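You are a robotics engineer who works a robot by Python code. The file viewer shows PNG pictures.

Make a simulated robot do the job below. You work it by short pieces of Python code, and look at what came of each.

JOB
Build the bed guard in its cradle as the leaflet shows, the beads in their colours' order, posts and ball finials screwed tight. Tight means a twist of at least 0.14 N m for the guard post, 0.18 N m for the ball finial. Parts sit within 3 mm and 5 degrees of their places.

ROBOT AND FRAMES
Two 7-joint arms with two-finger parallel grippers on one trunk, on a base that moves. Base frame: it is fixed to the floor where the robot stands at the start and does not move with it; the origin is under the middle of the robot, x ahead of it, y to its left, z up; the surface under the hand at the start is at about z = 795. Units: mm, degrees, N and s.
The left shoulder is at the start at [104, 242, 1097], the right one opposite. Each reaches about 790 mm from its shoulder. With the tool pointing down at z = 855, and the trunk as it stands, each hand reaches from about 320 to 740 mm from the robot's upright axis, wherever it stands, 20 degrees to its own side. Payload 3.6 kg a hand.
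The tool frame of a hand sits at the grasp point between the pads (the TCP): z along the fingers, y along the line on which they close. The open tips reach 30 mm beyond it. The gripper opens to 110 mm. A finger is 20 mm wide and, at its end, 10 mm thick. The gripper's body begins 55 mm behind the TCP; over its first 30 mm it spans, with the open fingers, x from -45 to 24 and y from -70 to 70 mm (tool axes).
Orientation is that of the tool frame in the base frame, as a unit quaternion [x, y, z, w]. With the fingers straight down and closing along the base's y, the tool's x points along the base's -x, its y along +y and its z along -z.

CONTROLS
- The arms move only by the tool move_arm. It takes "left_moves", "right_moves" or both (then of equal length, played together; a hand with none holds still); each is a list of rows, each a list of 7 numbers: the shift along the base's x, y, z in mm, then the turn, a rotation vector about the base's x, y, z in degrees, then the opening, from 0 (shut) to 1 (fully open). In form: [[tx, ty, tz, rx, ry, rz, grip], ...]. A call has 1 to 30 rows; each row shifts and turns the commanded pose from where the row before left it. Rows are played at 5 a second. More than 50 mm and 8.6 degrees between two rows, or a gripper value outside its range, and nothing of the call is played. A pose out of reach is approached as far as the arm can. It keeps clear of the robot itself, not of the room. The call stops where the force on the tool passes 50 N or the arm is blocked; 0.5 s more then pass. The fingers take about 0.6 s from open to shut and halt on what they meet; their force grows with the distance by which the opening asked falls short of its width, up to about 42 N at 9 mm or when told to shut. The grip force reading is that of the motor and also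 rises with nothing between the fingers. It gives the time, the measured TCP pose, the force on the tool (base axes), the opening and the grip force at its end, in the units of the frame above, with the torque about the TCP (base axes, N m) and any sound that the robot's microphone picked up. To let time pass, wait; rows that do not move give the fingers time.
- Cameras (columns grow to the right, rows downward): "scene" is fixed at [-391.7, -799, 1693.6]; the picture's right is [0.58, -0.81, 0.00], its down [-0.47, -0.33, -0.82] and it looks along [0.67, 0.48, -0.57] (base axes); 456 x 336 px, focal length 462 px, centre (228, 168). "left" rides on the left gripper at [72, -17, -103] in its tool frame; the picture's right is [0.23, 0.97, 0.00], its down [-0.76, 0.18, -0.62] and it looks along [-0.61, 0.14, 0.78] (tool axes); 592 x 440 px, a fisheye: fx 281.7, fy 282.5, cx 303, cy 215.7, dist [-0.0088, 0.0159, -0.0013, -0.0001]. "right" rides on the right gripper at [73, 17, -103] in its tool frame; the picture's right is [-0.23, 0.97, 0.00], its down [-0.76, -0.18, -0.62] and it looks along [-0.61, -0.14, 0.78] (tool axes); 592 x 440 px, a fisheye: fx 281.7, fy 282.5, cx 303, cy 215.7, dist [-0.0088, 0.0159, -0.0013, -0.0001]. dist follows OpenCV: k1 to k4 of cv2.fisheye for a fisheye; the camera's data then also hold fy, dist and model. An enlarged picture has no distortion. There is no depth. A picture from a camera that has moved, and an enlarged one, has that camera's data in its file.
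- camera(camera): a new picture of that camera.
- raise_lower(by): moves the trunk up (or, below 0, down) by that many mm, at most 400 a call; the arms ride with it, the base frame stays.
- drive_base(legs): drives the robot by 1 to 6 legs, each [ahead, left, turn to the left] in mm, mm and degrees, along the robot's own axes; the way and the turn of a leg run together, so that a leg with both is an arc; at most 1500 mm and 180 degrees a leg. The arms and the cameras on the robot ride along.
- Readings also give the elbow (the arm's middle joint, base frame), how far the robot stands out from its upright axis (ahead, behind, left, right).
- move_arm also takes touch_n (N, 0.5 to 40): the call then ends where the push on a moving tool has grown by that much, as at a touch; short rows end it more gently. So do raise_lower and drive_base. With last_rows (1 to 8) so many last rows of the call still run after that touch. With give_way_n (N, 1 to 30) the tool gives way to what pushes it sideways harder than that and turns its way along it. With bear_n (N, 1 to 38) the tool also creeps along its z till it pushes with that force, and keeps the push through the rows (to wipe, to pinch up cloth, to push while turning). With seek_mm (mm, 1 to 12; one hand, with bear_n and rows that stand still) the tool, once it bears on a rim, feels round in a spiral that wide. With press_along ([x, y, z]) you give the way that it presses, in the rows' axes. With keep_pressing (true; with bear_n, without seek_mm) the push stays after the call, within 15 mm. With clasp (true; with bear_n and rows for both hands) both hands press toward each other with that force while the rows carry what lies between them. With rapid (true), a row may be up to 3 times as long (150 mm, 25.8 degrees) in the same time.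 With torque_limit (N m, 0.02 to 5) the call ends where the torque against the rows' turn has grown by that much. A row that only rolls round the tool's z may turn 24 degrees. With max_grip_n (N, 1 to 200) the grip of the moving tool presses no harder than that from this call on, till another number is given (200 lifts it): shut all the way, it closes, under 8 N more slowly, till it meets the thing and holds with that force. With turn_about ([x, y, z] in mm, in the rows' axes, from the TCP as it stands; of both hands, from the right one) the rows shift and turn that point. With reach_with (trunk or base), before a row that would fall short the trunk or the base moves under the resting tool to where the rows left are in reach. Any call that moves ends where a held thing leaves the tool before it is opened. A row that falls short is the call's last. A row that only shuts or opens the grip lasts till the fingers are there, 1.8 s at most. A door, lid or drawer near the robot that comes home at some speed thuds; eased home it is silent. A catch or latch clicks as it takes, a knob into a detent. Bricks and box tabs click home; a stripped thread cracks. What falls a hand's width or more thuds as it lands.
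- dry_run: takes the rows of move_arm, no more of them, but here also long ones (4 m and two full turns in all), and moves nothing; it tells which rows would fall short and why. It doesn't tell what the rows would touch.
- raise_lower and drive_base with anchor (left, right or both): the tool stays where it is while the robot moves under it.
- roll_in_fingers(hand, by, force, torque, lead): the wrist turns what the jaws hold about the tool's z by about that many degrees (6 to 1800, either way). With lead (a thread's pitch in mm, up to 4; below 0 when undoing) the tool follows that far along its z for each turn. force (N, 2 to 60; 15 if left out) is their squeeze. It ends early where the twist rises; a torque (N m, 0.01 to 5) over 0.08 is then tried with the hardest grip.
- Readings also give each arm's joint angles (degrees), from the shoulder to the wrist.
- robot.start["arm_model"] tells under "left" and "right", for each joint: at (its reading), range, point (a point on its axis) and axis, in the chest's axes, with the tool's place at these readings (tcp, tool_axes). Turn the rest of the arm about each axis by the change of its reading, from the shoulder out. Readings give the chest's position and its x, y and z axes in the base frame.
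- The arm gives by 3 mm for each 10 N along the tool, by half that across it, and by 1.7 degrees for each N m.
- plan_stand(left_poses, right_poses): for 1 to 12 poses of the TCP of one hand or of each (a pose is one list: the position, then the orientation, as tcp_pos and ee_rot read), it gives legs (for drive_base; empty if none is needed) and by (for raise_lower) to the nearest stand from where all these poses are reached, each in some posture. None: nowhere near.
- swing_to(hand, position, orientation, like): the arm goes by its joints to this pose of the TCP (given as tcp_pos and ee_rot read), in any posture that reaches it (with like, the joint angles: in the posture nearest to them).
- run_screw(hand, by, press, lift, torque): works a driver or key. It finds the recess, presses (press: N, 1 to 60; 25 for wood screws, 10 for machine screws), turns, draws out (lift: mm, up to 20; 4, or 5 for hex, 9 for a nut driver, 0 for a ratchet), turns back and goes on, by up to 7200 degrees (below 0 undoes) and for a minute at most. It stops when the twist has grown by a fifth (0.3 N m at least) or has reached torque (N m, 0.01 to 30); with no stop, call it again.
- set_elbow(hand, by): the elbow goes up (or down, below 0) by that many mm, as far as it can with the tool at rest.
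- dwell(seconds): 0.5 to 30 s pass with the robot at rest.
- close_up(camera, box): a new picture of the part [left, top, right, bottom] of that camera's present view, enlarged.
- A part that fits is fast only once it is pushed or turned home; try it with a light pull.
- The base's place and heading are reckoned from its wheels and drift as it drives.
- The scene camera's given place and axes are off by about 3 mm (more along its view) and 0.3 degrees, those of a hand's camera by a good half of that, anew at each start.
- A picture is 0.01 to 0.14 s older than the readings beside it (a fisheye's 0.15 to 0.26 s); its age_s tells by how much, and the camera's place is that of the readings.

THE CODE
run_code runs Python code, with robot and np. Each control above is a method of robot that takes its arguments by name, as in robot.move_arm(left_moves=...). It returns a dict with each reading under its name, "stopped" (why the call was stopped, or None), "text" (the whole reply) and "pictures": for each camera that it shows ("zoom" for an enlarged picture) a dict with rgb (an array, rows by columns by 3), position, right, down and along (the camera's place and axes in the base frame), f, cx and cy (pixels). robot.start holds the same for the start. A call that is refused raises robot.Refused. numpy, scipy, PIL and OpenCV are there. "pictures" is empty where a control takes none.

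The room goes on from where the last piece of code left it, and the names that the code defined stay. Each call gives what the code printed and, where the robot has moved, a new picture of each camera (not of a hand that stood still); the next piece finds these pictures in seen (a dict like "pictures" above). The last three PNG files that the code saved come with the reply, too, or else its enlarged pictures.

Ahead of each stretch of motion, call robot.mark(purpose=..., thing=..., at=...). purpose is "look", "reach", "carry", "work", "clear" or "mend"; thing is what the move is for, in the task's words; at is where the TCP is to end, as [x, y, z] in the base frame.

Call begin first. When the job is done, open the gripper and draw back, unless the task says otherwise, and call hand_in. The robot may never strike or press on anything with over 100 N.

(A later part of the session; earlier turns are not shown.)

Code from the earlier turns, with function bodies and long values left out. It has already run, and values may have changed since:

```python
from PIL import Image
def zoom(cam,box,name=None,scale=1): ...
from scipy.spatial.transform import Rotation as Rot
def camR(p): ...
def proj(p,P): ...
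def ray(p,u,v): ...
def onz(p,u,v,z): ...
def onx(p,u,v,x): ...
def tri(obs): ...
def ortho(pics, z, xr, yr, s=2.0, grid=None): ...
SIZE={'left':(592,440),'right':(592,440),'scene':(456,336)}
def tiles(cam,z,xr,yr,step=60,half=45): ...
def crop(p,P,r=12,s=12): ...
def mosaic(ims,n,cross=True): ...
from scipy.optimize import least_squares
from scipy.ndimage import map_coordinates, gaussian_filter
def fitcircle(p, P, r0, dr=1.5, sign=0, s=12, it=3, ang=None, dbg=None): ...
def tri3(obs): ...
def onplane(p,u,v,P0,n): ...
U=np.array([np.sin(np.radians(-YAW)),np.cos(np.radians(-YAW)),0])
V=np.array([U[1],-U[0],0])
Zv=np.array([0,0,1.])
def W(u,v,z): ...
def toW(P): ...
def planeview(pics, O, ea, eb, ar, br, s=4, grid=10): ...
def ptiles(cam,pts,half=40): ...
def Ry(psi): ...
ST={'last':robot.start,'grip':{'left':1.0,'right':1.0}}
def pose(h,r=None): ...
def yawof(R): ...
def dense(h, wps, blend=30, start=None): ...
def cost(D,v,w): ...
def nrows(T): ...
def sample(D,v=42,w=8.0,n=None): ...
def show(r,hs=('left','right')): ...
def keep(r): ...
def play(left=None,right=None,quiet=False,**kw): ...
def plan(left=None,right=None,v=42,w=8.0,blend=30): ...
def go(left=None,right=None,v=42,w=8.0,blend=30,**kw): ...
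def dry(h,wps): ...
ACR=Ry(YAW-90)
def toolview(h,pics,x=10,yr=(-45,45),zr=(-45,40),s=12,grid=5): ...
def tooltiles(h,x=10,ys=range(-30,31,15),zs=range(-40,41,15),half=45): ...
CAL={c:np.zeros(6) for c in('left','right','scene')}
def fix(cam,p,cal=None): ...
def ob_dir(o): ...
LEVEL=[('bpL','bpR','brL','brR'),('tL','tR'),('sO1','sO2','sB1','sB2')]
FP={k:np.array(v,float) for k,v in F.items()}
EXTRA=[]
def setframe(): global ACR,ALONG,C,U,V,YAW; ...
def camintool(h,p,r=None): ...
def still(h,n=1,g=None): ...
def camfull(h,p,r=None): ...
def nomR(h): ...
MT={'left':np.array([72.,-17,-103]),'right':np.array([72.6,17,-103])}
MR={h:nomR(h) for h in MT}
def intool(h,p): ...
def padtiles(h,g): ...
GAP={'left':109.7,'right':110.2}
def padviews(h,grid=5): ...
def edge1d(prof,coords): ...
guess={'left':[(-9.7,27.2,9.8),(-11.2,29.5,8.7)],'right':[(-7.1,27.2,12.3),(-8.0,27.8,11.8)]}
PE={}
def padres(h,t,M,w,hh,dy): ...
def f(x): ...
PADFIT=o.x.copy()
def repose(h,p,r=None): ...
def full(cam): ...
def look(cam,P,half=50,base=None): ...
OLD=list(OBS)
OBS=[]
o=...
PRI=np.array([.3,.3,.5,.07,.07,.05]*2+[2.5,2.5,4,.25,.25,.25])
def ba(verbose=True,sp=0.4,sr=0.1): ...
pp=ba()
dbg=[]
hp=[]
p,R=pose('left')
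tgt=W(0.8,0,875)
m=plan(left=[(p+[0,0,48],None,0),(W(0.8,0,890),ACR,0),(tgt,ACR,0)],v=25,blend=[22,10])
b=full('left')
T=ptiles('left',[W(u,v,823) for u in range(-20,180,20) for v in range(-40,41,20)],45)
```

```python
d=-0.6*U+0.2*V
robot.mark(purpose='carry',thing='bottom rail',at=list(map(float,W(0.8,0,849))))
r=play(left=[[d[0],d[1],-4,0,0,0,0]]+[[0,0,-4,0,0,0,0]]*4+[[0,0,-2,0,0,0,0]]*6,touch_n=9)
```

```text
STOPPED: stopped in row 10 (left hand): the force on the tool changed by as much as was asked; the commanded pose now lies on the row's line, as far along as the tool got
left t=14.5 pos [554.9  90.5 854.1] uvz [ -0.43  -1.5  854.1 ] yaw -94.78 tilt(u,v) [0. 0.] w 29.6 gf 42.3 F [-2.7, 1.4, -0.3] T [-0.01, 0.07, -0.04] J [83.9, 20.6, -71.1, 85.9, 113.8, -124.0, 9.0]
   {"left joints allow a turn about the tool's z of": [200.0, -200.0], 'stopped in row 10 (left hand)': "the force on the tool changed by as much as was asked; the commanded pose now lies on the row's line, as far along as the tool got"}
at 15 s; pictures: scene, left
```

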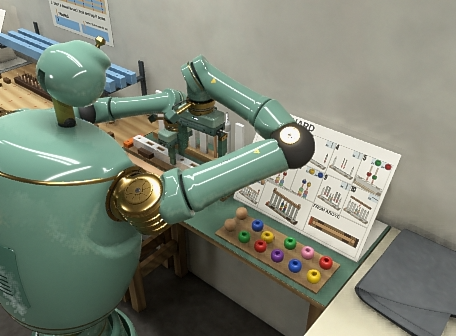

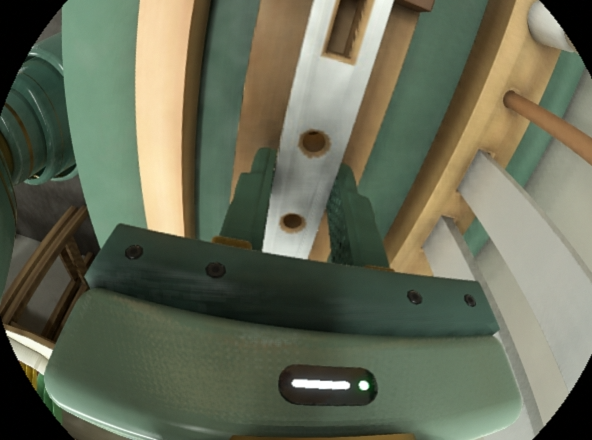

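```python
zs=zoom('scene',[115,125,176,170],'b.png',2.5)
TS=ptiles('scene',[W(u,-15,z) for u in range(0,240,20) for z in (800,820,840)],30)
planeview(TS,W(0,-15.5,0),U,Zv,[240,0],[780,860],5.4,5).save('a.png')
planeview(TS,W(0,-40,0),U,Zv,[240,0],[780,860],5.4,5).save('c.png')
```

```text
at 15 s; pictures: b.png, a.png, c.png
```

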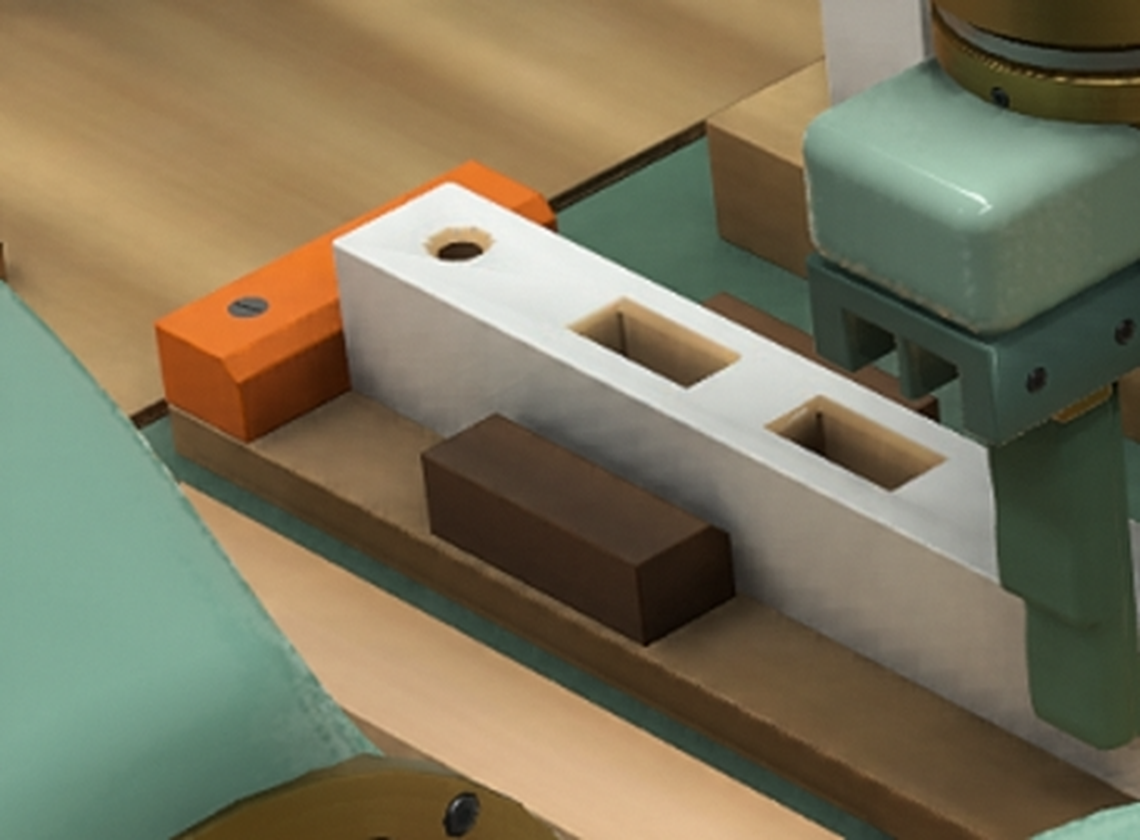

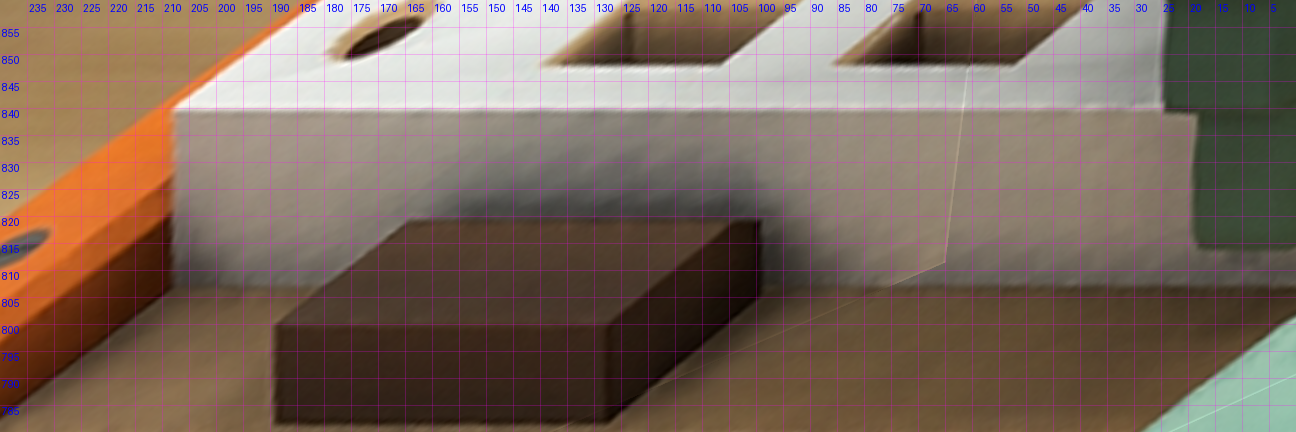

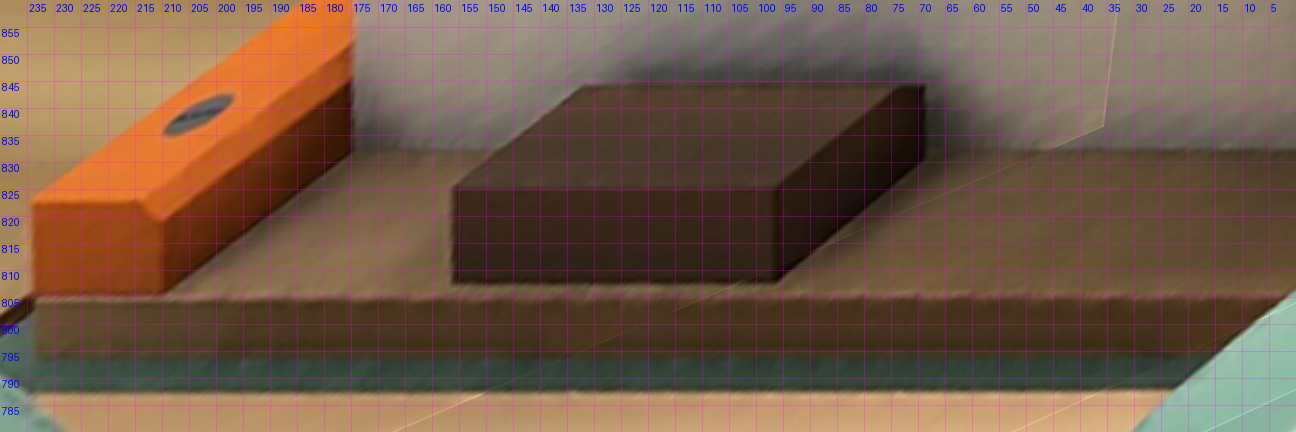

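```python
p,R=pose('left')
robot.mark(purpose='clear',thing='bottom rail',at=[float(p[0]),float(p[1]),900])
r=play(left=still('left',1,42),quiet=True)
robot.mark(purpose='reach',thing='guard post',at=list(map(float,W(130,103,965))))
m=plan(left=[(W(0,-1,915),ACR,46),(W(95,8,1040),ACR,48),(W(130,103,1066),ACR,48),(W(130,103,1048),ACR,48)],blend=[25,40,9])
r=play(left=m['left']+still('left',2,48))
b=full('left')
z=look('left',W(130,103,975),60,b); Image.fromarray(z['rgb']).resize((900,900),Image.LANCZOS).save('a.png')
planeview(z,W(130,103,973),U,V,[25,-25],[-25,25],16,5).save('b.png')
```

```text
left t=17.8 pos [ 671.   213.8 1046.4] uvz [ 131.83  104.28 1046.4 ] yaw -94.30 tilt(u,v) [-0.08 -0.08] w 47.4 gf 0.0 F [-0.3, -0.6, -0.8] T [0.01, -0.03, 0.01] J [110.6, 15.1, -69.2, 39.7, 131.8, -141.5, -15.7]
   {"left joints allow a turn about the tool's z of": [170.0, -210.0]}
at 18 s; pictures: scene, left, a.png, b.png
```

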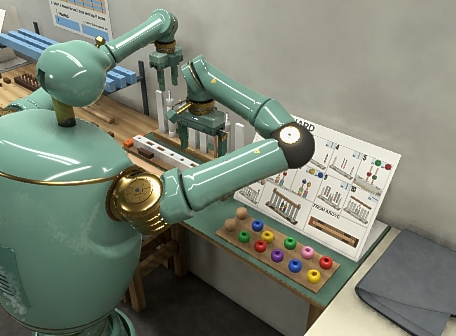

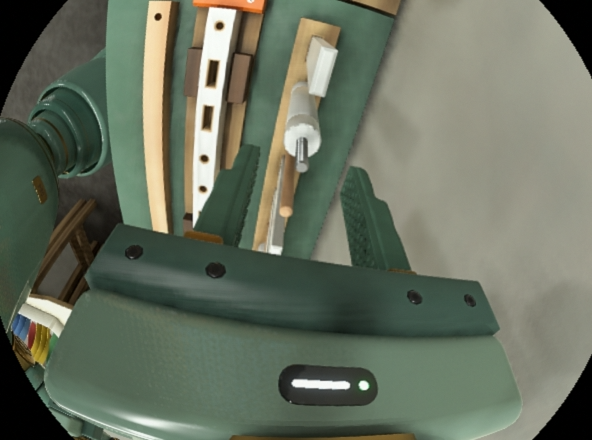

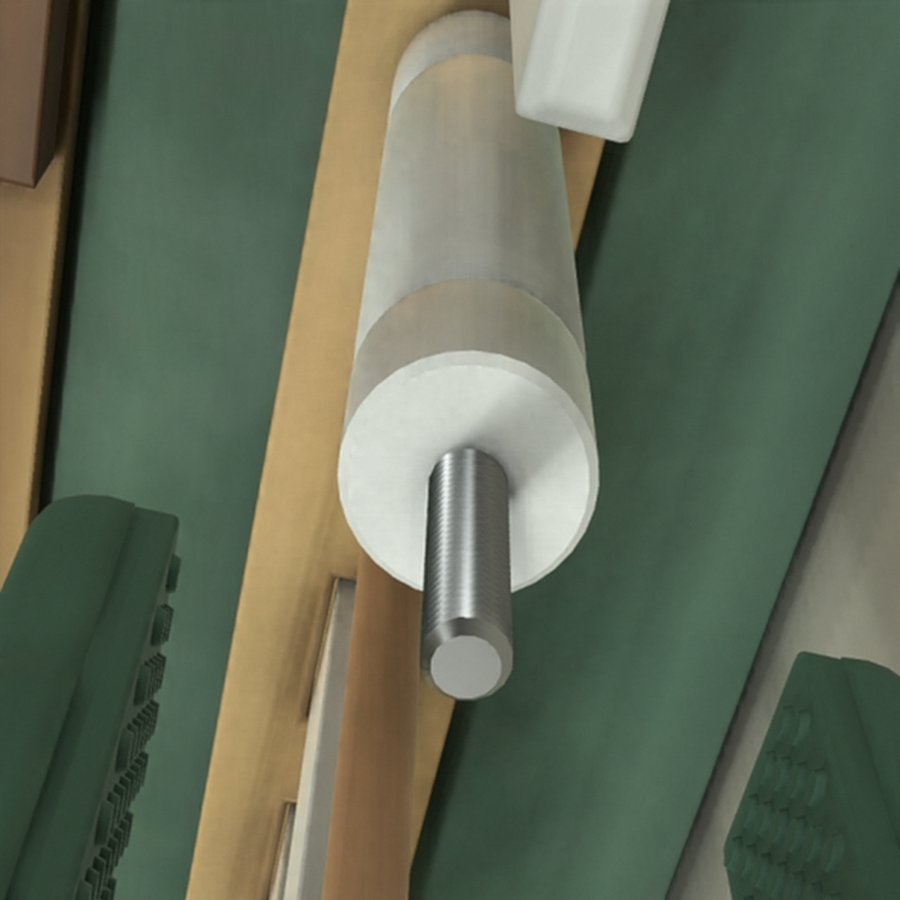

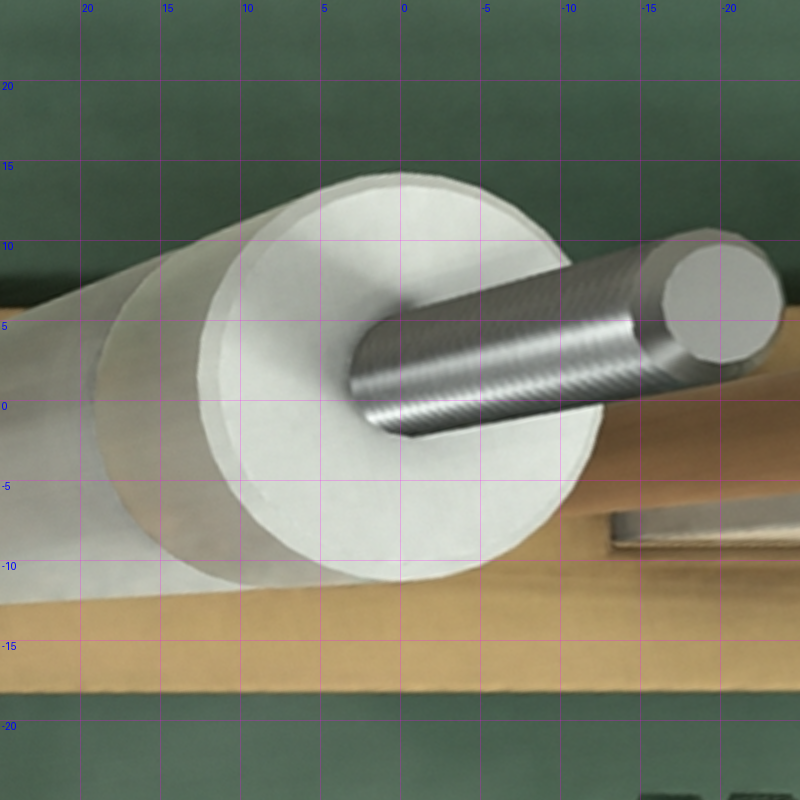

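```python
def obs(cam,k,P,r0,dr=1.5,sign=0,half=35,ang=None,base=None,dbg=None,sig=0.1,add=True):
    z=look(cam,P,half,base); Q,r_,e=fitcircle(z,P,r0,dr,sign,ang=ang,dbg=dbg)
    print(cam,k,'uvz',toW(Q),'r %.2f e %.2f'%(r_,e))
    if add: OBS.append((cam,z,k,Q,sig)); FP.setdefault(k,Q)
    return Q
b=full('left'); dbg=[]
obs('left','tL',FP['tL'],5,2,1,base=b,dbg=dbg)
obs('left','sO1',FP['sO1'],4,2,0,base=b,dbg=dbg,half=45)
obs('left','cpL',W(190,0,837),4.3,1.5,1,base=b,dbg=dbg)
obs('left','crL',W(24,0,837),5.2,1.5,1,base=b,dbg=dbg)
obs('left','crR',W(-24,0,837),5.2,1.5,1,base=b,dbg=dbg)
obs('left','postLbase',W(130,104,823),12.8,1.5,0,base=b,dbg=dbg,ang=np.arange(0,130,3.),add=False)
obs('left','postLtop',W(130,104.5,971),12.9,1.0,0,base=b,dbg=dbg,ang=np.r_[-30:35:3,150:250:3],add=False)
obs('left','postLstud',W(129.5,104.5,1007),3,1.0,0,base=b,dbg=dbg,add=False)
mosaic(dbg,4,False).save('a.png')
T=ptiles('left',[W(u,v,837) for u in range(-100,240,20) for v in (-20,20,100)],35)
planeview(T,W(0,0,839),U,V,[240,-80],[-50,130],4,10).save('b.png')
```

```text
left tL uvz [194.1  -83.97 818.63] r 4.95 e 0.02
left sO1 uvz [224.07  24.53 822.78] r 4.58 e 0.41
left cpL uvz [189.06   0.28 837.  ] r 4.33 e 0.02
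left crL uvz [ 23.32   0.79 837.  ] r 5.18 e 0.02
left crR uvz [-24.54   0.86 837.  ] r 5.18 e 0.02
left postLbase uvz [129.36 104.78 823.  ] r 12.39 e 0.09
left postLtop uvz [129.16 104.55 971.  ] r 12.86 e 0.02
left postLstud uvz [ 129.    104.61 1007.  ] r 3.86 e 0.06
at 18 s; pictures: a.png, b.png
```

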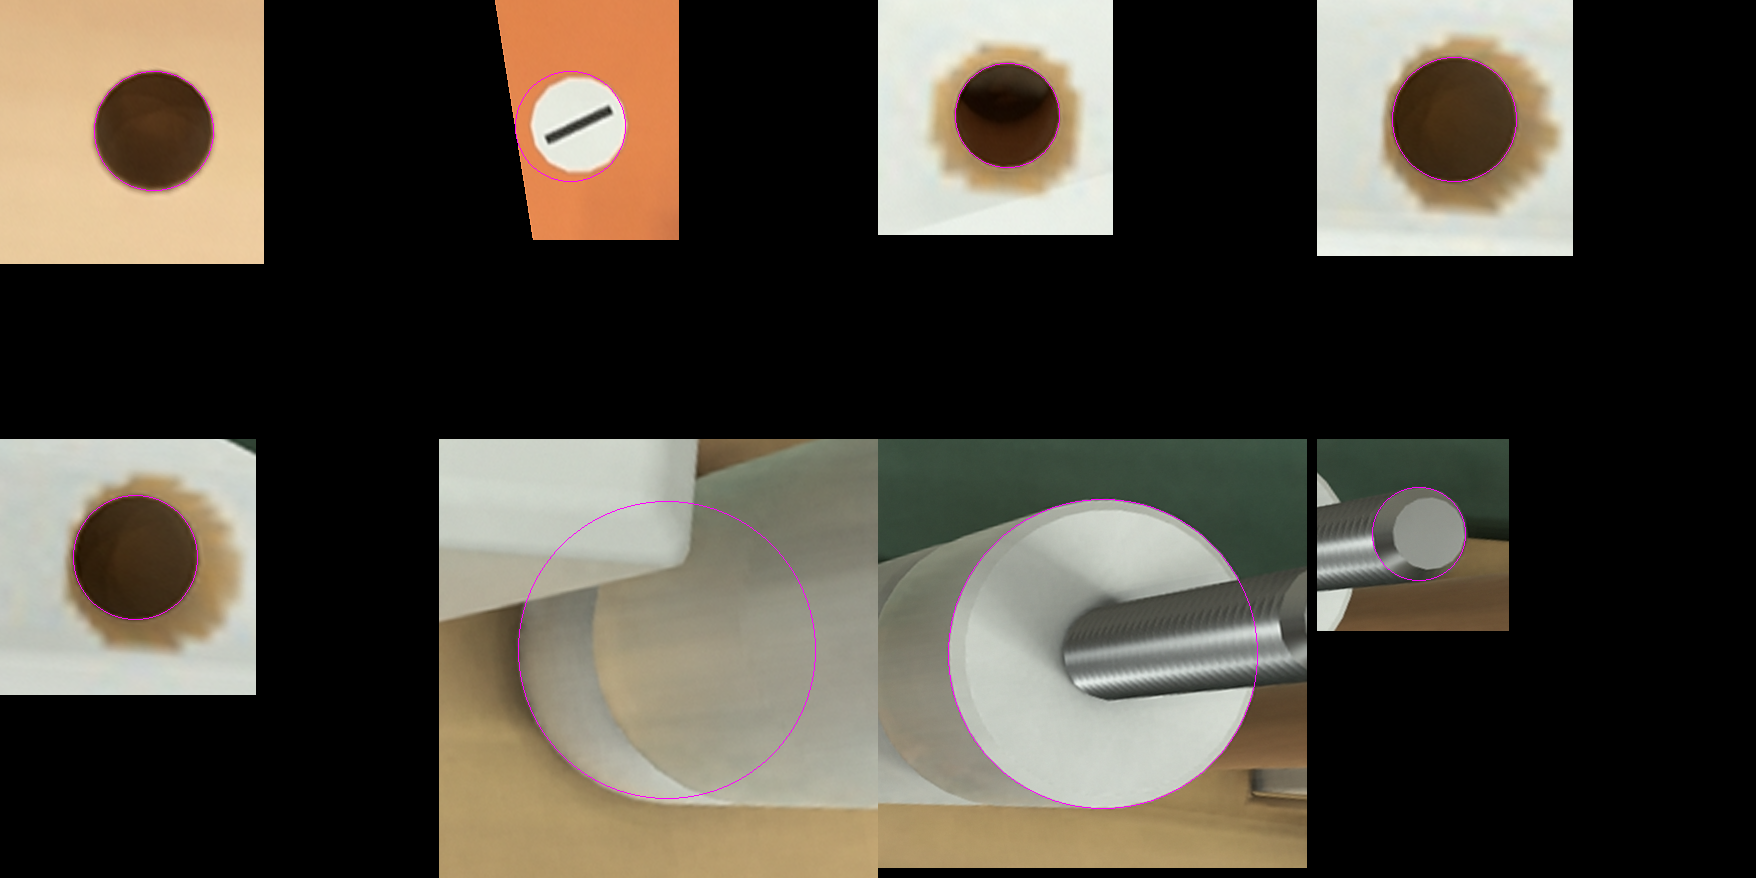

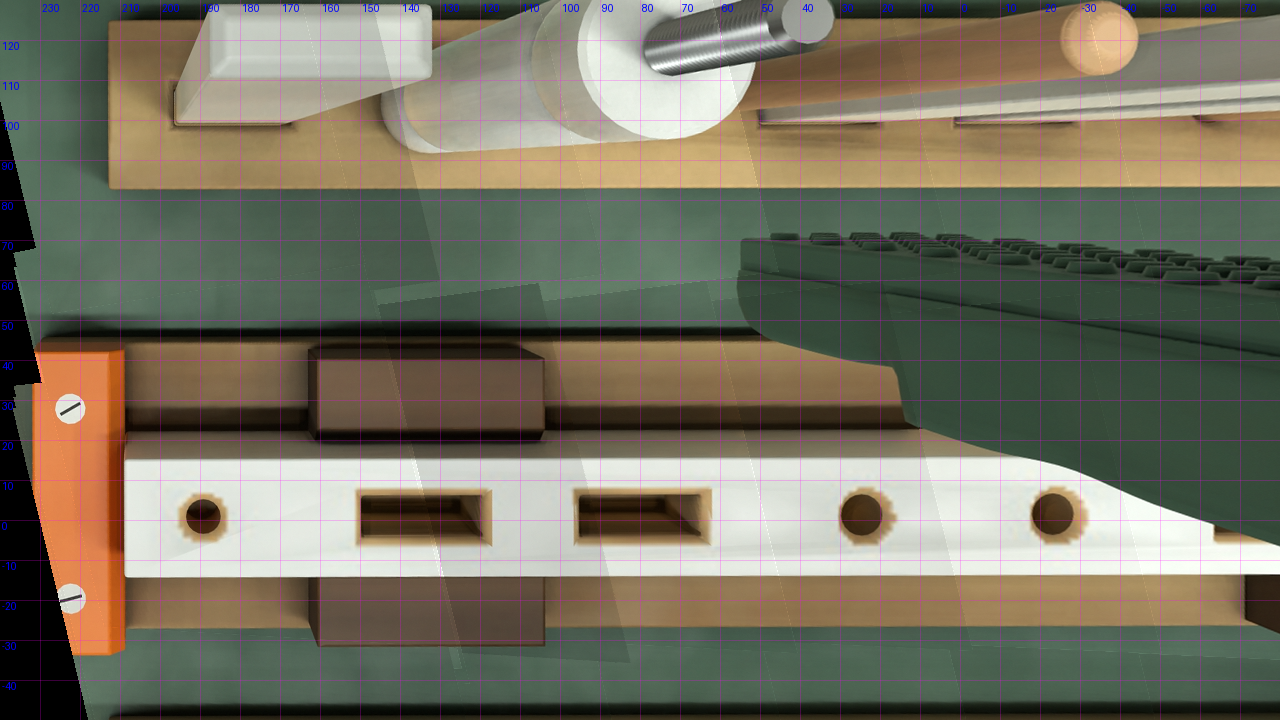

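```python
OBS=[o for o in OBS if not(o[2]=='sO1' and o[0]=='left' and o[1]['position'][2]<1160)]
obs('left','sO1',W(223.4,24.5,822.8),4,0.6,0,base=b,half=45)
LEVEL.append(('cpL','crL','crR','cpR'))
EXTRA.append(lambda c,X:[(np.linalg.norm(X['cpL']-X['crR'])-214)/0.2])
pp=ba(('c','s','t')); print(pp[1]); 
pL=W(129.15,104.6,0); hL=W(189.06,0.28,0)   # in this view's own frame
def reading(h,r): return np.array(r[h+'_tcp_pos'],float),Rot.from_quat(r[h+'_ee_rot'])
EST={h:reading(h,ST['last']) for h in('left','right')}
def pose(h,r=None): return reading(h,r) if r is not None else (EST[h][0].copy(),EST[h][1])
INN=[]
def play(left=None,right=None,quiet=False,**kw):
    a={}
    if left is not None: a['left_moves']=left
    if right is not None: a['right_moves']=right
    r=keep(robot.move_arm(**a,**kw))
    for h,m in(('left',left),('right',right)):
        if m is None: continue
        ST['grip'][h]=m[-1][6]; P,R=EST[h]; Pm,Rm=reading(h,r); m=np.array(m,float); P=P+m[:,:3].sum(0)
        for row in m: R=Rot.from_rotvec(np.radians(row[3:6]))*R
        e=Pm-P; er=(Rm*R.inv()).as_rotvec()
        if r['stopped'] or any(k in kw for k in('bear_n','give_way_n','reach_with')) or np.linalg.norm(e)>4 or np.linalg.norm(er)>0.02:
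            EST[h]=(Pm,Rm if np.linalg.norm(er)>0.008 else R)
        else:
            settled=np.abs(m[-1,:6]).max()<1e-6; far=np.linalg.norm(m[:,:3].sum(0))>30
            k=(0.35 if far else 0.15) if settled else 0.0
            EST[h]=(P+k*e,Rot.from_rotvec(k*er)*R); INN.append((h,e,np.degrees(er)))
        if not quiet: print('  innov',h,np.array([e@U,e@V,e[2]]),np.degrees(er),'est',toW(EST[h][0]))
    if not quiet: show(r,[h for h,m in(('left',left),('right',right)) if m is not None])
    return r
def sync(h): EST[h]=reading(h,ST['last'])
robot.mark(purpose='reach',thing='guard post',at=list(map(float,pL+[0,0,965])))
m=plan(left=[(pL+[0,0,1015],ACR,42),(pL+[0,0,965],ACR,36)],v=25)
r=play(left=m['left']+still('left',1,36),quiet=True)
r=play(left=still('left',3,0))
b=full('left'); z=look('left',pL+[0,0,900],70,b); Image.fromarray(z['rgb']).resize((900,900),Image.LANCZOS).save('a.png')
```

```text
left sO1 uvz [223.37  24.73 822.8 ] r 3.95 e 0.04
left [ 0.09 -0.06 -0.47 -0.04  0.07 -0.04]
right [-0.15 -0.01  0.27 -0.01 -0.02  0.03]
scene [-0.28  0.16  0.5   0.06  0.11  0.03]
cpL [571.46 280.38 836.18] uvz [190.17  -0.3  836.18] +- [0.54 0.52 0.82] res [0.]
crL [558.38 114.8  836.18] uvz [ 24.07   0.01 836.18] +- [0.54 0.54 0.82] res [0.]
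crR [554.52  67.05 836.18] uvz [-23.83   0.02 836.18] +- [0.57 0.55 0.81] res [0.]
sB1 [ 562.84 -135.93  822.69] uvz [-225.49   24.68  822.69] +- [0.64 0.53 0.66] res [0.04 0.04]
sB2 [ 513.04 -131.89  822.69] uvz [-225.47  -25.29  822.69] +- [0.6  0.51 0.65] res [0. 0.]
sO1 [598.9  312.64 822.7 ] uvz [224.53  24.45 822.7 ] +- [0.57 0.56 0.66] res [0.02 0.15 0.02 0.03]
sO2 [549.11 316.7  822.69] uvz [224.57 -25.51 822.69] +- [0.58 0.56 0.66] res [0.01 0.08 0.02]
tL [487.91 292.45 818.46] uvz [195.46 -84.56 818.46] +- [0.61 0.51 0.57] res [0.04 0.04 0.04]
tR [457.33 -86.19 818.49] uvz [-184.41  -84.5   818.49] +- [0.59 0.46 0.57] res [0.03 0.02]
[[ 0.08 -0.03 -0.06  0.    0.09 -0.09]
 [-0.28 -0.01  0.17 -0.02 -0.03  0.11]
 [-0.01  0.    0.    0.01  0.02  0.01]
 [ 0.08 -0.09 -0.22 -0.08  0.05 -0.05]]
  innov left [-1.22  0.16  0.33] [-0.08 -0.48 -0.16] est [128.21 104.83 965.02]
left t=20.6 pos [671.3 209.1 965.3] uvz [127.17 104.96 965.3 ] yaw -94.78 tilt(u,v) [0.1  0.56] w 24.9 gf 41.9 F [1.0, -0.8, 2.0] T [0.0, -0.06, -0.02] J [100.5, 19.1, -67.7, 50.1, 120.9, -130.7, -18.9]
   {"left joints allow a turn about the tool's z of": [160.0, -220.0]}
at 21 s; pictures: scene, left, a.png
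```

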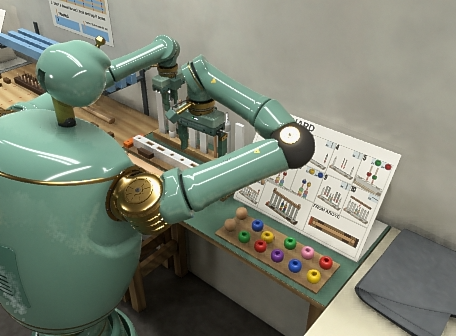

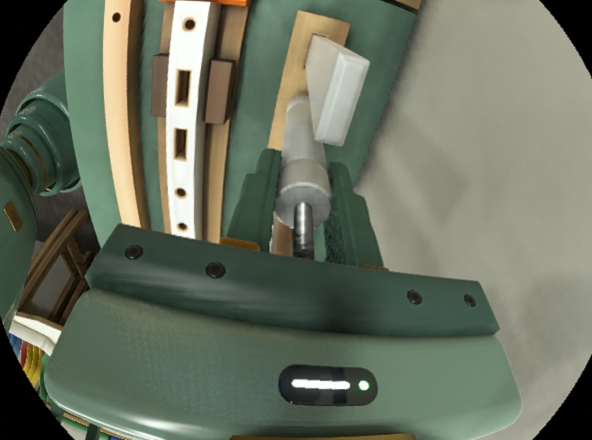

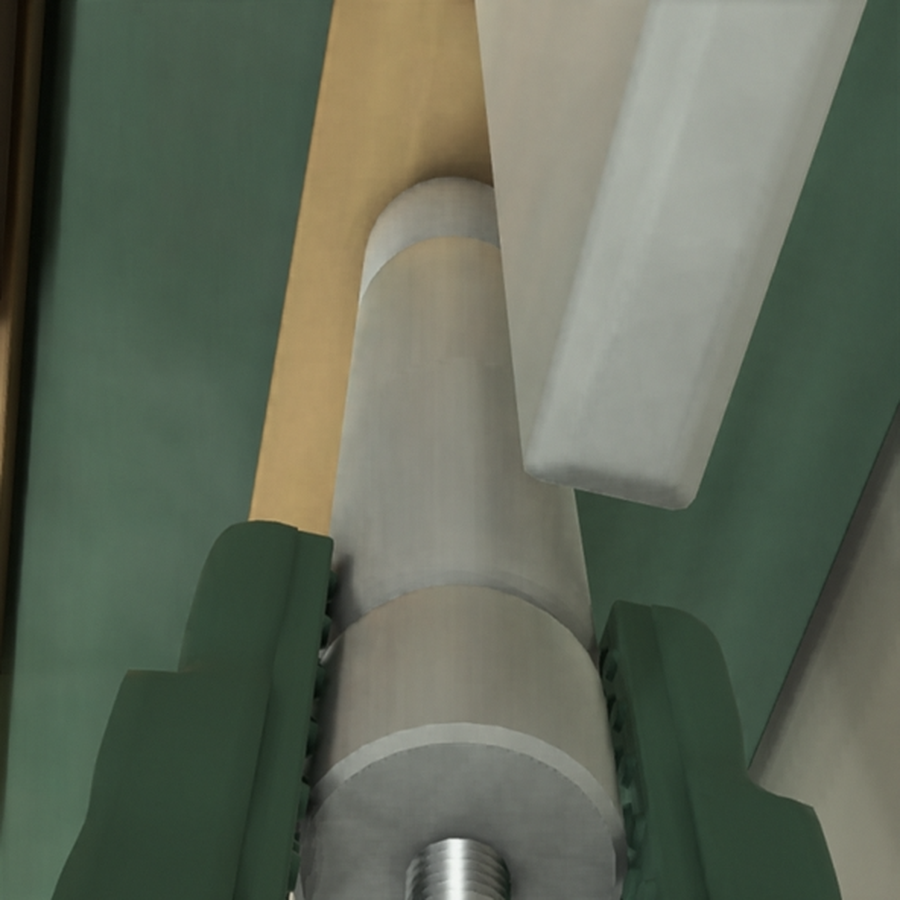

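```python
setframe()
RAD={'tL':5,'tR':5,'sO1':4,'sO2':4,'sB1':4,'sB2':4,'cpL':4.33,'cpR':4.33,'crL':5.18,'crR':5.18}
def locate(h,keys,dr=2.0,half=35,setest=True,add=False,save=None,sp=1.0,sr=0.25):
    b=full(h); dbg=[]; D=[]; P0,Q0=pose(h)
    for k in keys:
        z=look(h,FP[k],half,b); Q,r_,e=fitcircle(z,FP[k],RAD[k],dr,0 if k[0]=='s' else 1,dbg=dbg)
        ok=e<0.07 and abs(r_-RAD[k])<0.25; print('  ',k,'off(u,v)',np.array([(Q-FP[k])@U,(Q-FP[k])@V]),'r %.2f e %.2f'%(r_,e),'' if ok else 'REJECT')
        if ok:
            D.append((Q0.inv().apply(z['position']-P0),Q0.inv().apply((Q-z['position'])/np.linalg.norm(Q-z['position'])),FP[k]))
            if add: OBS.append((h,z,k,Q,0.1))
    if save: mosaic(dbg,5,False).save(save)
    Pm,Rm=reading(h,ST['last'])
    def f(x):
        P=Pm+x[:3]; R=Rot.from_rotvec(np.radians(x[3:]))*Rm
        return np.concatenate([np.cross(X-P-R.apply(c),R.apply(d))/0.08 for c,d,X in D]+[x[:3]/sp,x[3:]/sr])
    o=least_squares(f,np.zeros(6)); x=o.x; P=Pm+x[:3]; R=Rot.from_rotvec(np.radians(x[3:]))*Rm; z=R.as_matrix()[:,2]
    sd=np.sqrt(np.diag(np.linalg.inv(o.jac.T@o.jac)))
    print(h,'located uvz',toW(P),'yaw %.2f'%yawof(R),'tilt',np.degrees([z@U,z@V]),'| reading',toW(Pm),'est',toW(P0),'sd',sd,'cost %.1f'%o.cost)
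    if setest: EST[h]=(P,R)
    return P,R
P,R=locate('left',['tL','cpL','crL','crR'],save='a.png')
b=full('left'); dbg=[]
obs('left','postLbase',W(129.6,104.5,823),12.5,1.0,0,base=b,dbg=dbg,ang=np.arange(60,170,3.),add=False)
obs('left','postLtop',W(129.6,104.5,971),12.9,1.0,0,base=b,dbg=dbg,ang=np.arange(30,150,3.),add=False,half=50)
mosaic(dbg,2,False).save('b.png')
```

```text
C [555.97  90.38   0.  ] YAW -4.596671886242166
   tL off(u,v) [-0.53 -1.78] r 5.00 e 0.02 
   cpL off(u,v) [-0.39 -1.1 ] r 4.37 e 0.02 
   crL off(u,v) [-0.7  -1.02] r 5.22 e 0.02 
   crR off(u,v) [-0.9  -0.88] r 5.21 e 0.02 
left located uvz [128.61 105.27 965.52] yaw -94.74 tilt [0.23 0.59] | reading [127.58 105.44 965.3 ] est [128.62 105.31 965.02] sd [0.25 0.27 0.35 0.08 0.11 0.04] cost 1.2
left postLbase uvz [130.29 105.87 823.  ] r 12.85 e 0.02
left postLtop uvz [130.25 105.15 971.  ] r 12.91 e 0.02
at 21 s; pictures: a.png, b.png
```

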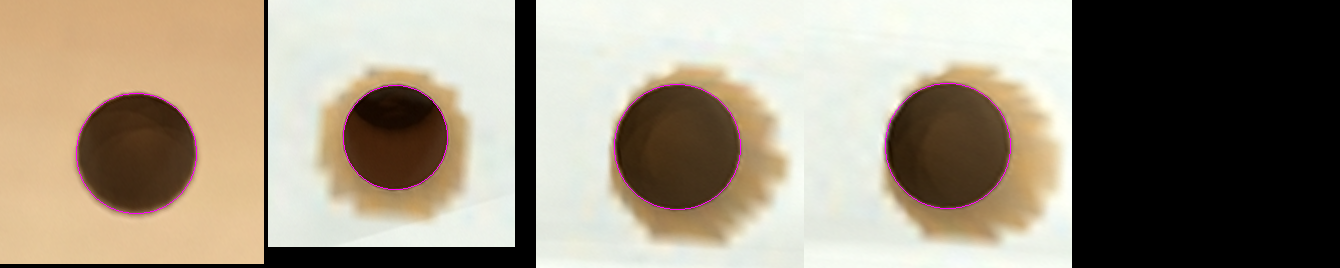

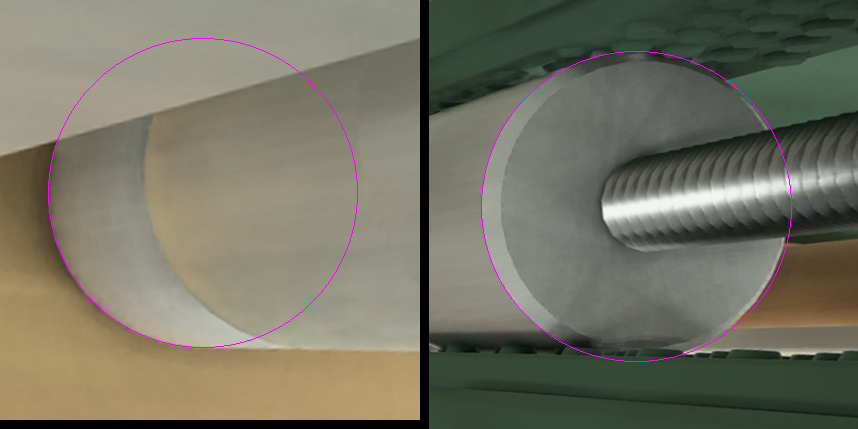

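```python
def play(left=None,right=None,quiet=False,**kw):
    a={}
    if left is not None: a['left_moves']=left
    if right is not None: a['right_moves']=right
    r=keep(robot.move_arm(**a,**kw))
    for h,m in(('left',left),('right',right)):
        if m is None: continue
        ST['grip'][h]=m[-1][6]; P,R=EST[h]; Pm,Rm=reading(h,r); m=np.array(m,float); P=P+m[:,:3].sum(0)
        for row in m: R=Rot.from_rotvec(np.radians(row[3:6]))*R
        e=Pm-P; er=(Rm*R.inv()).as_rotvec()
        if r['stopped'] or any(k in kw for k in('bear_n','give_way_n','reach_with')) or np.linalg.norm(e)>4 or np.linalg.norm(er)>0.02:
            EST[h]=(Pm,Rm)
        else:
            settled=np.abs(m[-1,:6]).max()<1e-6; far=np.linalg.norm(m[:,:3].sum(0))>30
            k=(0.7 if far else 0.4) if settled else 0.0
            EST[h]=(P+k*e,Rot.from_rotvec(min(1,k*1.4)*er)*R); INN.append((h,e,np.degrees(er)))
        if not quiet: print('  innov',h,np.array([e@U,e@V,e[2]]),np.degrees(er),'est',toW(EST[h][0]))
    if not quiet: show(r,[h for h,m in(('left',left),('right',right)) if m is not None])
    return r
P,R=pose('left'); Bt=R.inv().apply(W(130.29,105.87,823)-P); Tt=R.inv().apply(W(130.25,105.15,971)-P); print(Bt,Tt)
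def align(R,axis_t):
    # nearest orientation to R that makes the held axis (tool frame) point straight down
    a=R.apply(axis_t/np.linalg.norm(axis_t)); c=np.cross(a,[0,0,-1.]); return Rot.from_rotvec(c)*R
Rp=align(ACR,Bt-Tt); hole=FP['cpL'].copy(); hole[2]=838.3
tgt=hole+[0,0,27]-Rp.apply(Bt); print(toW(tgt))
robot.mark(purpose='carry',thing='guard post',at=list(map(float,tgt-[0,0,20])))
m=plan(left=[(P+[0,0,52],R,0),(tgt+[0,0,10],Rp,0),(tgt,Rp,0)],v=25,blend=[16,8])
r=play(left=m['left']+still('left',2))
zs=zoom('scene',[115,115,176,160],'b.png',2.5)
P,R=locate('left',['tL','sO1','sO2','crL'],save='a.png')
z=look('left',hole,50); Image.fromarray(z['rgb']).resize((900,900),Image.LANCZOS).save('c.png')
```

```text
[  1.1   -0.87 142.53] [ 1.67 -0.06 -5.47]
[ 188.99    0.31 1007.82]
  innov left [ 0.08  0.17 -0.02] [-0.03  0.32  0.14] est [ 189.04    0.43 1007.81]
left t=23.1 pos [ 571.6  278.8 1007.8] uvz [ 189.07    0.48 1007.8 ] yaw -94.46 tilt(u,v) [ 0.16 -0.01] w 24.9 gf 42.1 F [0.3, -0.8, -0.3] T [-0.05, -0.01, 0.0] J [105.0, 44.2, -73.5, 86.1, 141.8, -137.5, -0.5]
   {"left joints allow a turn about the tool's z of": [190.0, -210.0]}
   tL off(u,v) [0.12 0.73] r 4.93 e 0.02 
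   sO1 off(u,v) [0.44 0.46] r 3.94 e 0.02 
   sO2 off(u,v) [0.21 0.43] r 3.93 e 0.02 
   crL off(u,v) [0.53 1.3 ] r 5.17 e 0.06 
left located uvz [ 188.76    0.38 1008.02] yaw -94.71 tilt [ 0.15 -0.18] | reading [ 189.07    0.48 1007.8 ] est [ 189.04    0.43 1007.81] sd [0.55 0.27 0.28 0.09 0.17 0.03] cost 1.5
at 23 s; pictures: scene, left, b.png, a.png, c.png
```

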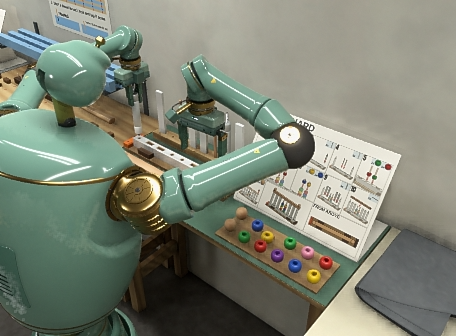

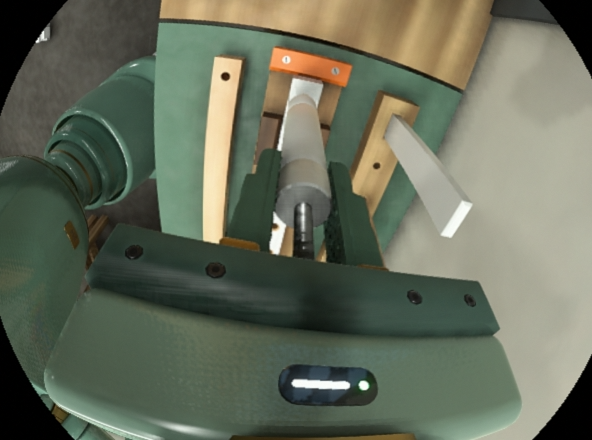

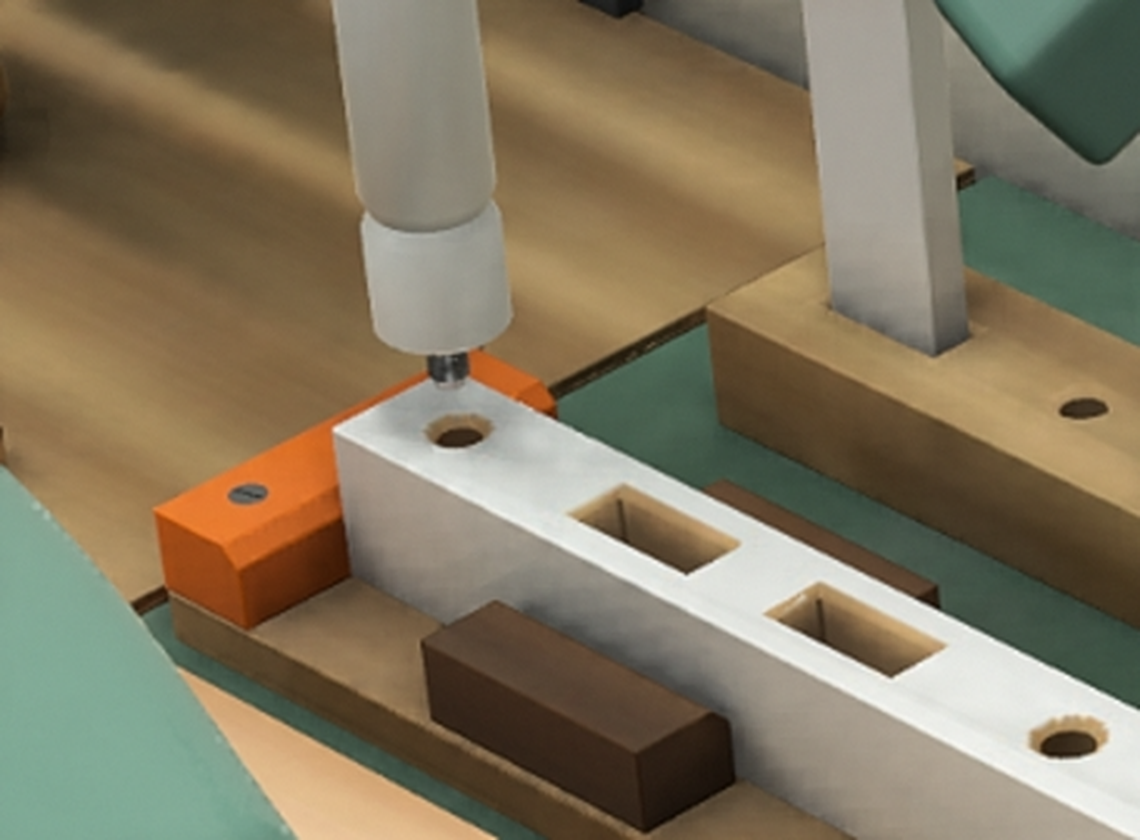

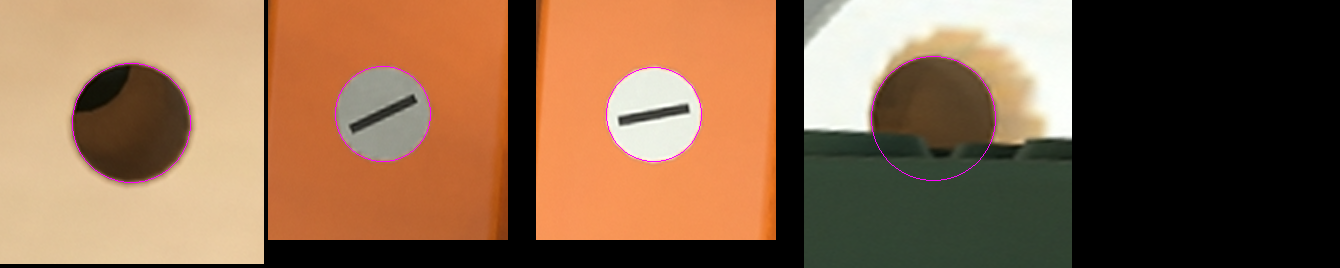

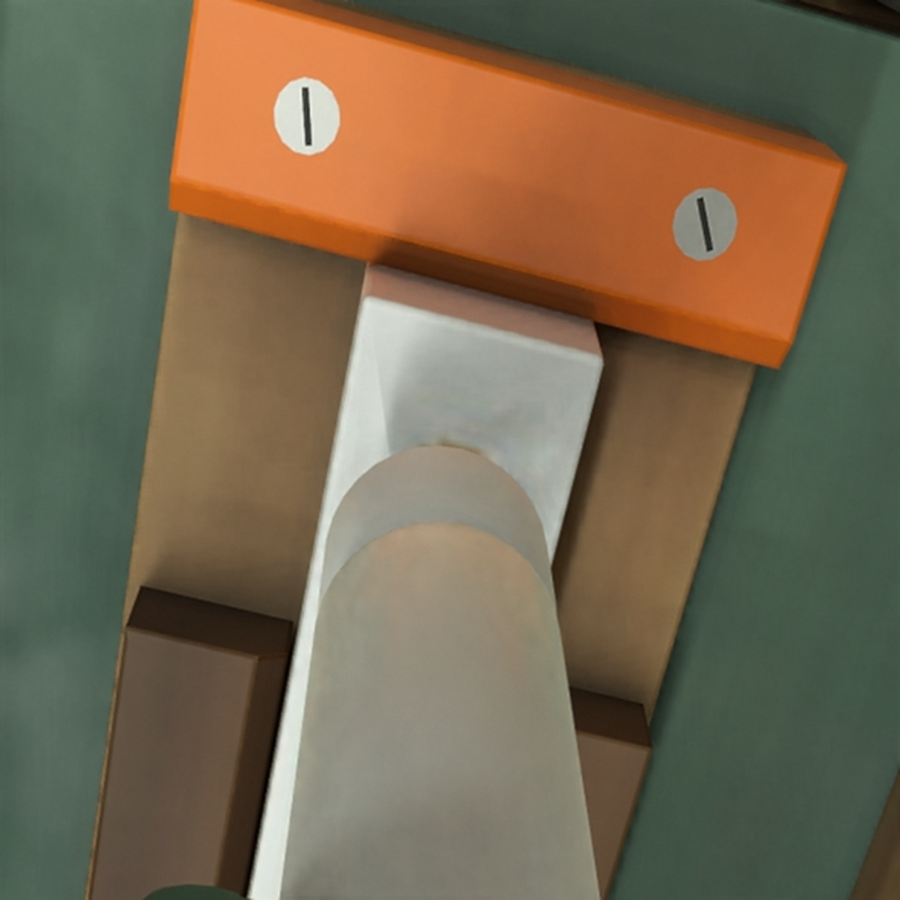

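```python
P,R=pose('left'); B=P+R.apply(Bt); print('pred base',toW(B),'hole',toW(hole))
dbg=[]; Q=obs('left','x',B,12.85,1.0,0,dbg=dbg,ang=np.arange(30,160,3.),add=False); dbg[0].save('a.png')
d=hole-Q; d[2]=0; print('shift',d@U,d@V)
assert np.linalg.norm(d)<2.5
robot.mark(purpose='carry',thing='guard post',at=list(map(float,P+d-[0,0,20])))
r=play(left=[[d[0]*.6,d[1]*.6,-4,0,0,0,0],[d[0]*.4,d[1]*.4,-4,0,0,0,0],[0,0,-3,0,0,0,0]]+[[0,0,-2,0,0,0,0]]*9,touch_n=5)
zs=zoom('scene',[115,115,176,160],'b.png',2.5)
```

```text
pred base [190.24  -0.93 865.5 ] hole [190.63   0.21 838.3 ]
left x uvz [190.17  -0.79 865.5 ] r 12.90 e 0.02
shift 0.4651720727630046 0.9980783794590455
  innov left [-0.24 -0.7  10.38] [-0.   -0.17  0.25] est [188.98   0.68 989.4 ]
STOPPED: stopped in row 10 (left hand): the force on the tool changed by as much as was asked; the commanded pose now lies on the row's line, as far along as the tool got
left t=25.7 pos [571.8 278.7 989.4] uvz [188.98   0.68 989.4 ] yaw -94.46 tilt(u,v) [ 0.16 -0.01] w 24.9 gf 42.3 F [-0.4, 0.9, -0.2] T [-0.05, 0.05, 0.02] J [101.9, 44.5, -72.4, 86.9, 138.3, -135.3, -2.2]
   {"left joints allow a turn about the tool's z of": [190.0, -210.0], 'stopped in row 10 (left hand)': "the force on the tool changed by as much as was asked; the commanded pose now lies on the row's line, as far along as the tool got"}
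at 26 s; pictures: scene, left, a.png, b.png
```

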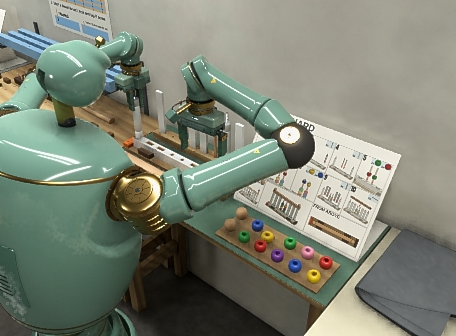

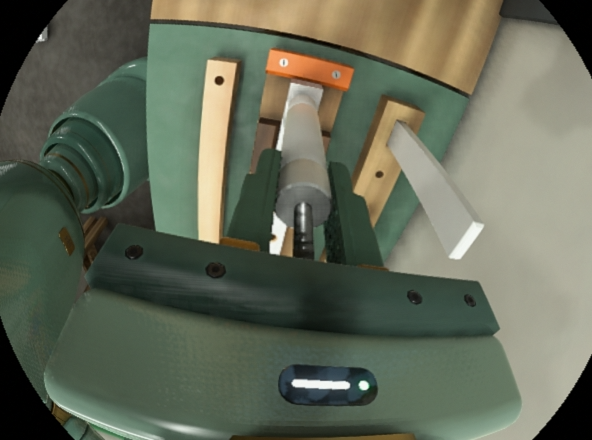

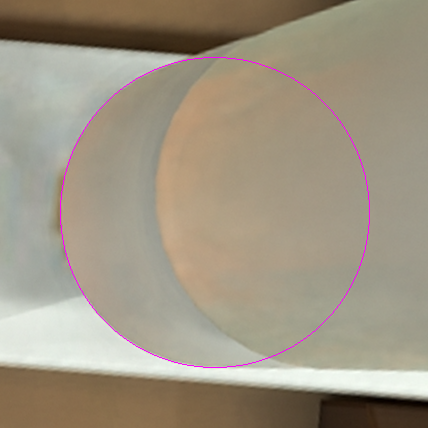

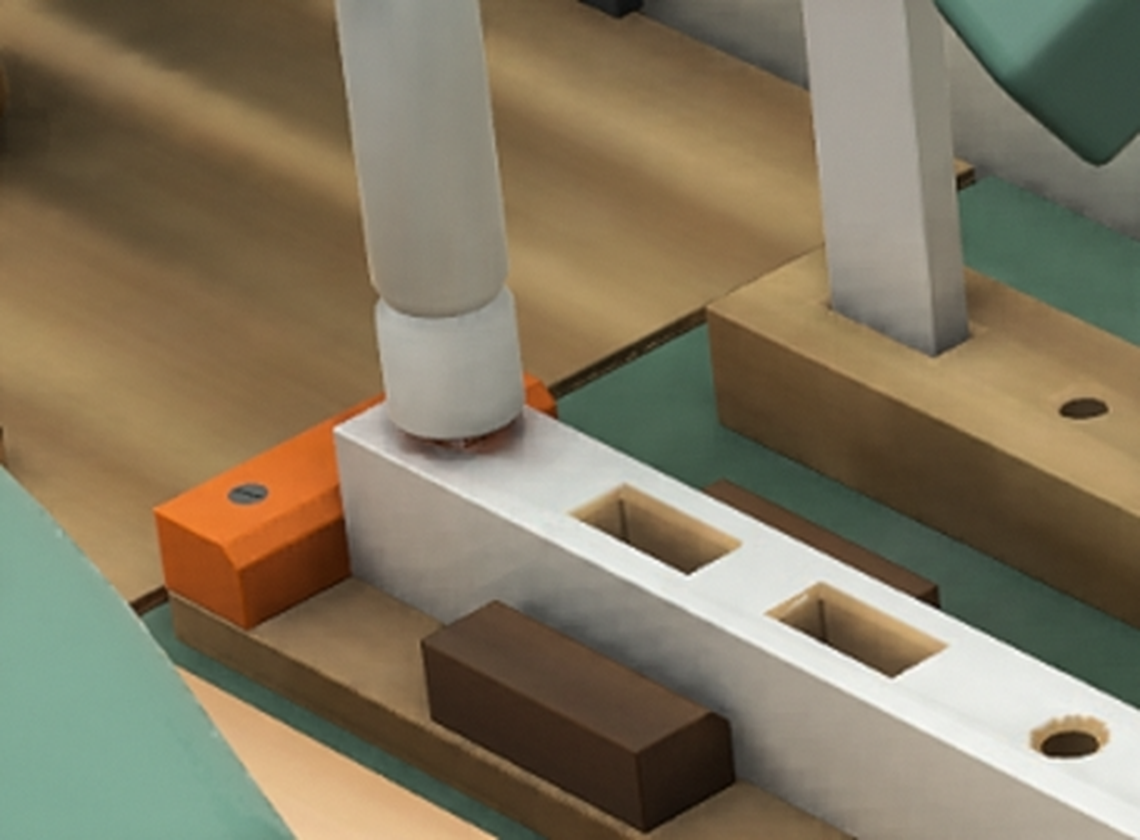

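```python
P,R=pose('left'); off=R.apply([1.4,-0.3,0])
robot.mark(purpose='work',thing='guard post',at=list(map(float,P-[0,0,8])))
rows=[[0,0,0,0,0,0,0]]*2+[[0,0,0,0,0,-a,0] for a in [10,18]+[22]*6+[12]]
try:
    r=play(left=rows,bear_n=5,turn_about=list(map(float,off)),torque_limit=0.2)
except robot.Refused as e:
    print('refused',e)
```

```text
innov left [ 3.07 -0.55  0.  ] [0.07 0.26 0.11] est [192.05   0.14 989.4 ]
left t=28.3 pos [571.5 281.8 989.4] uvz [192.05   0.14 989.4 ] yaw 93.65 tilt(u,v) [-0.11 -0.23] w 24.9 gf 42.0 F [-1.0, 2.0, 2.8] T [0.03, -0.01, 0.02] J [88.3, 39.6, -50.4, 86.8, 150.3, -164.9, -151.8]
   {"left joints allow a turn about the tool's z of": [20.0, -360.0]}
at 28 s; pictures: scene, left
```

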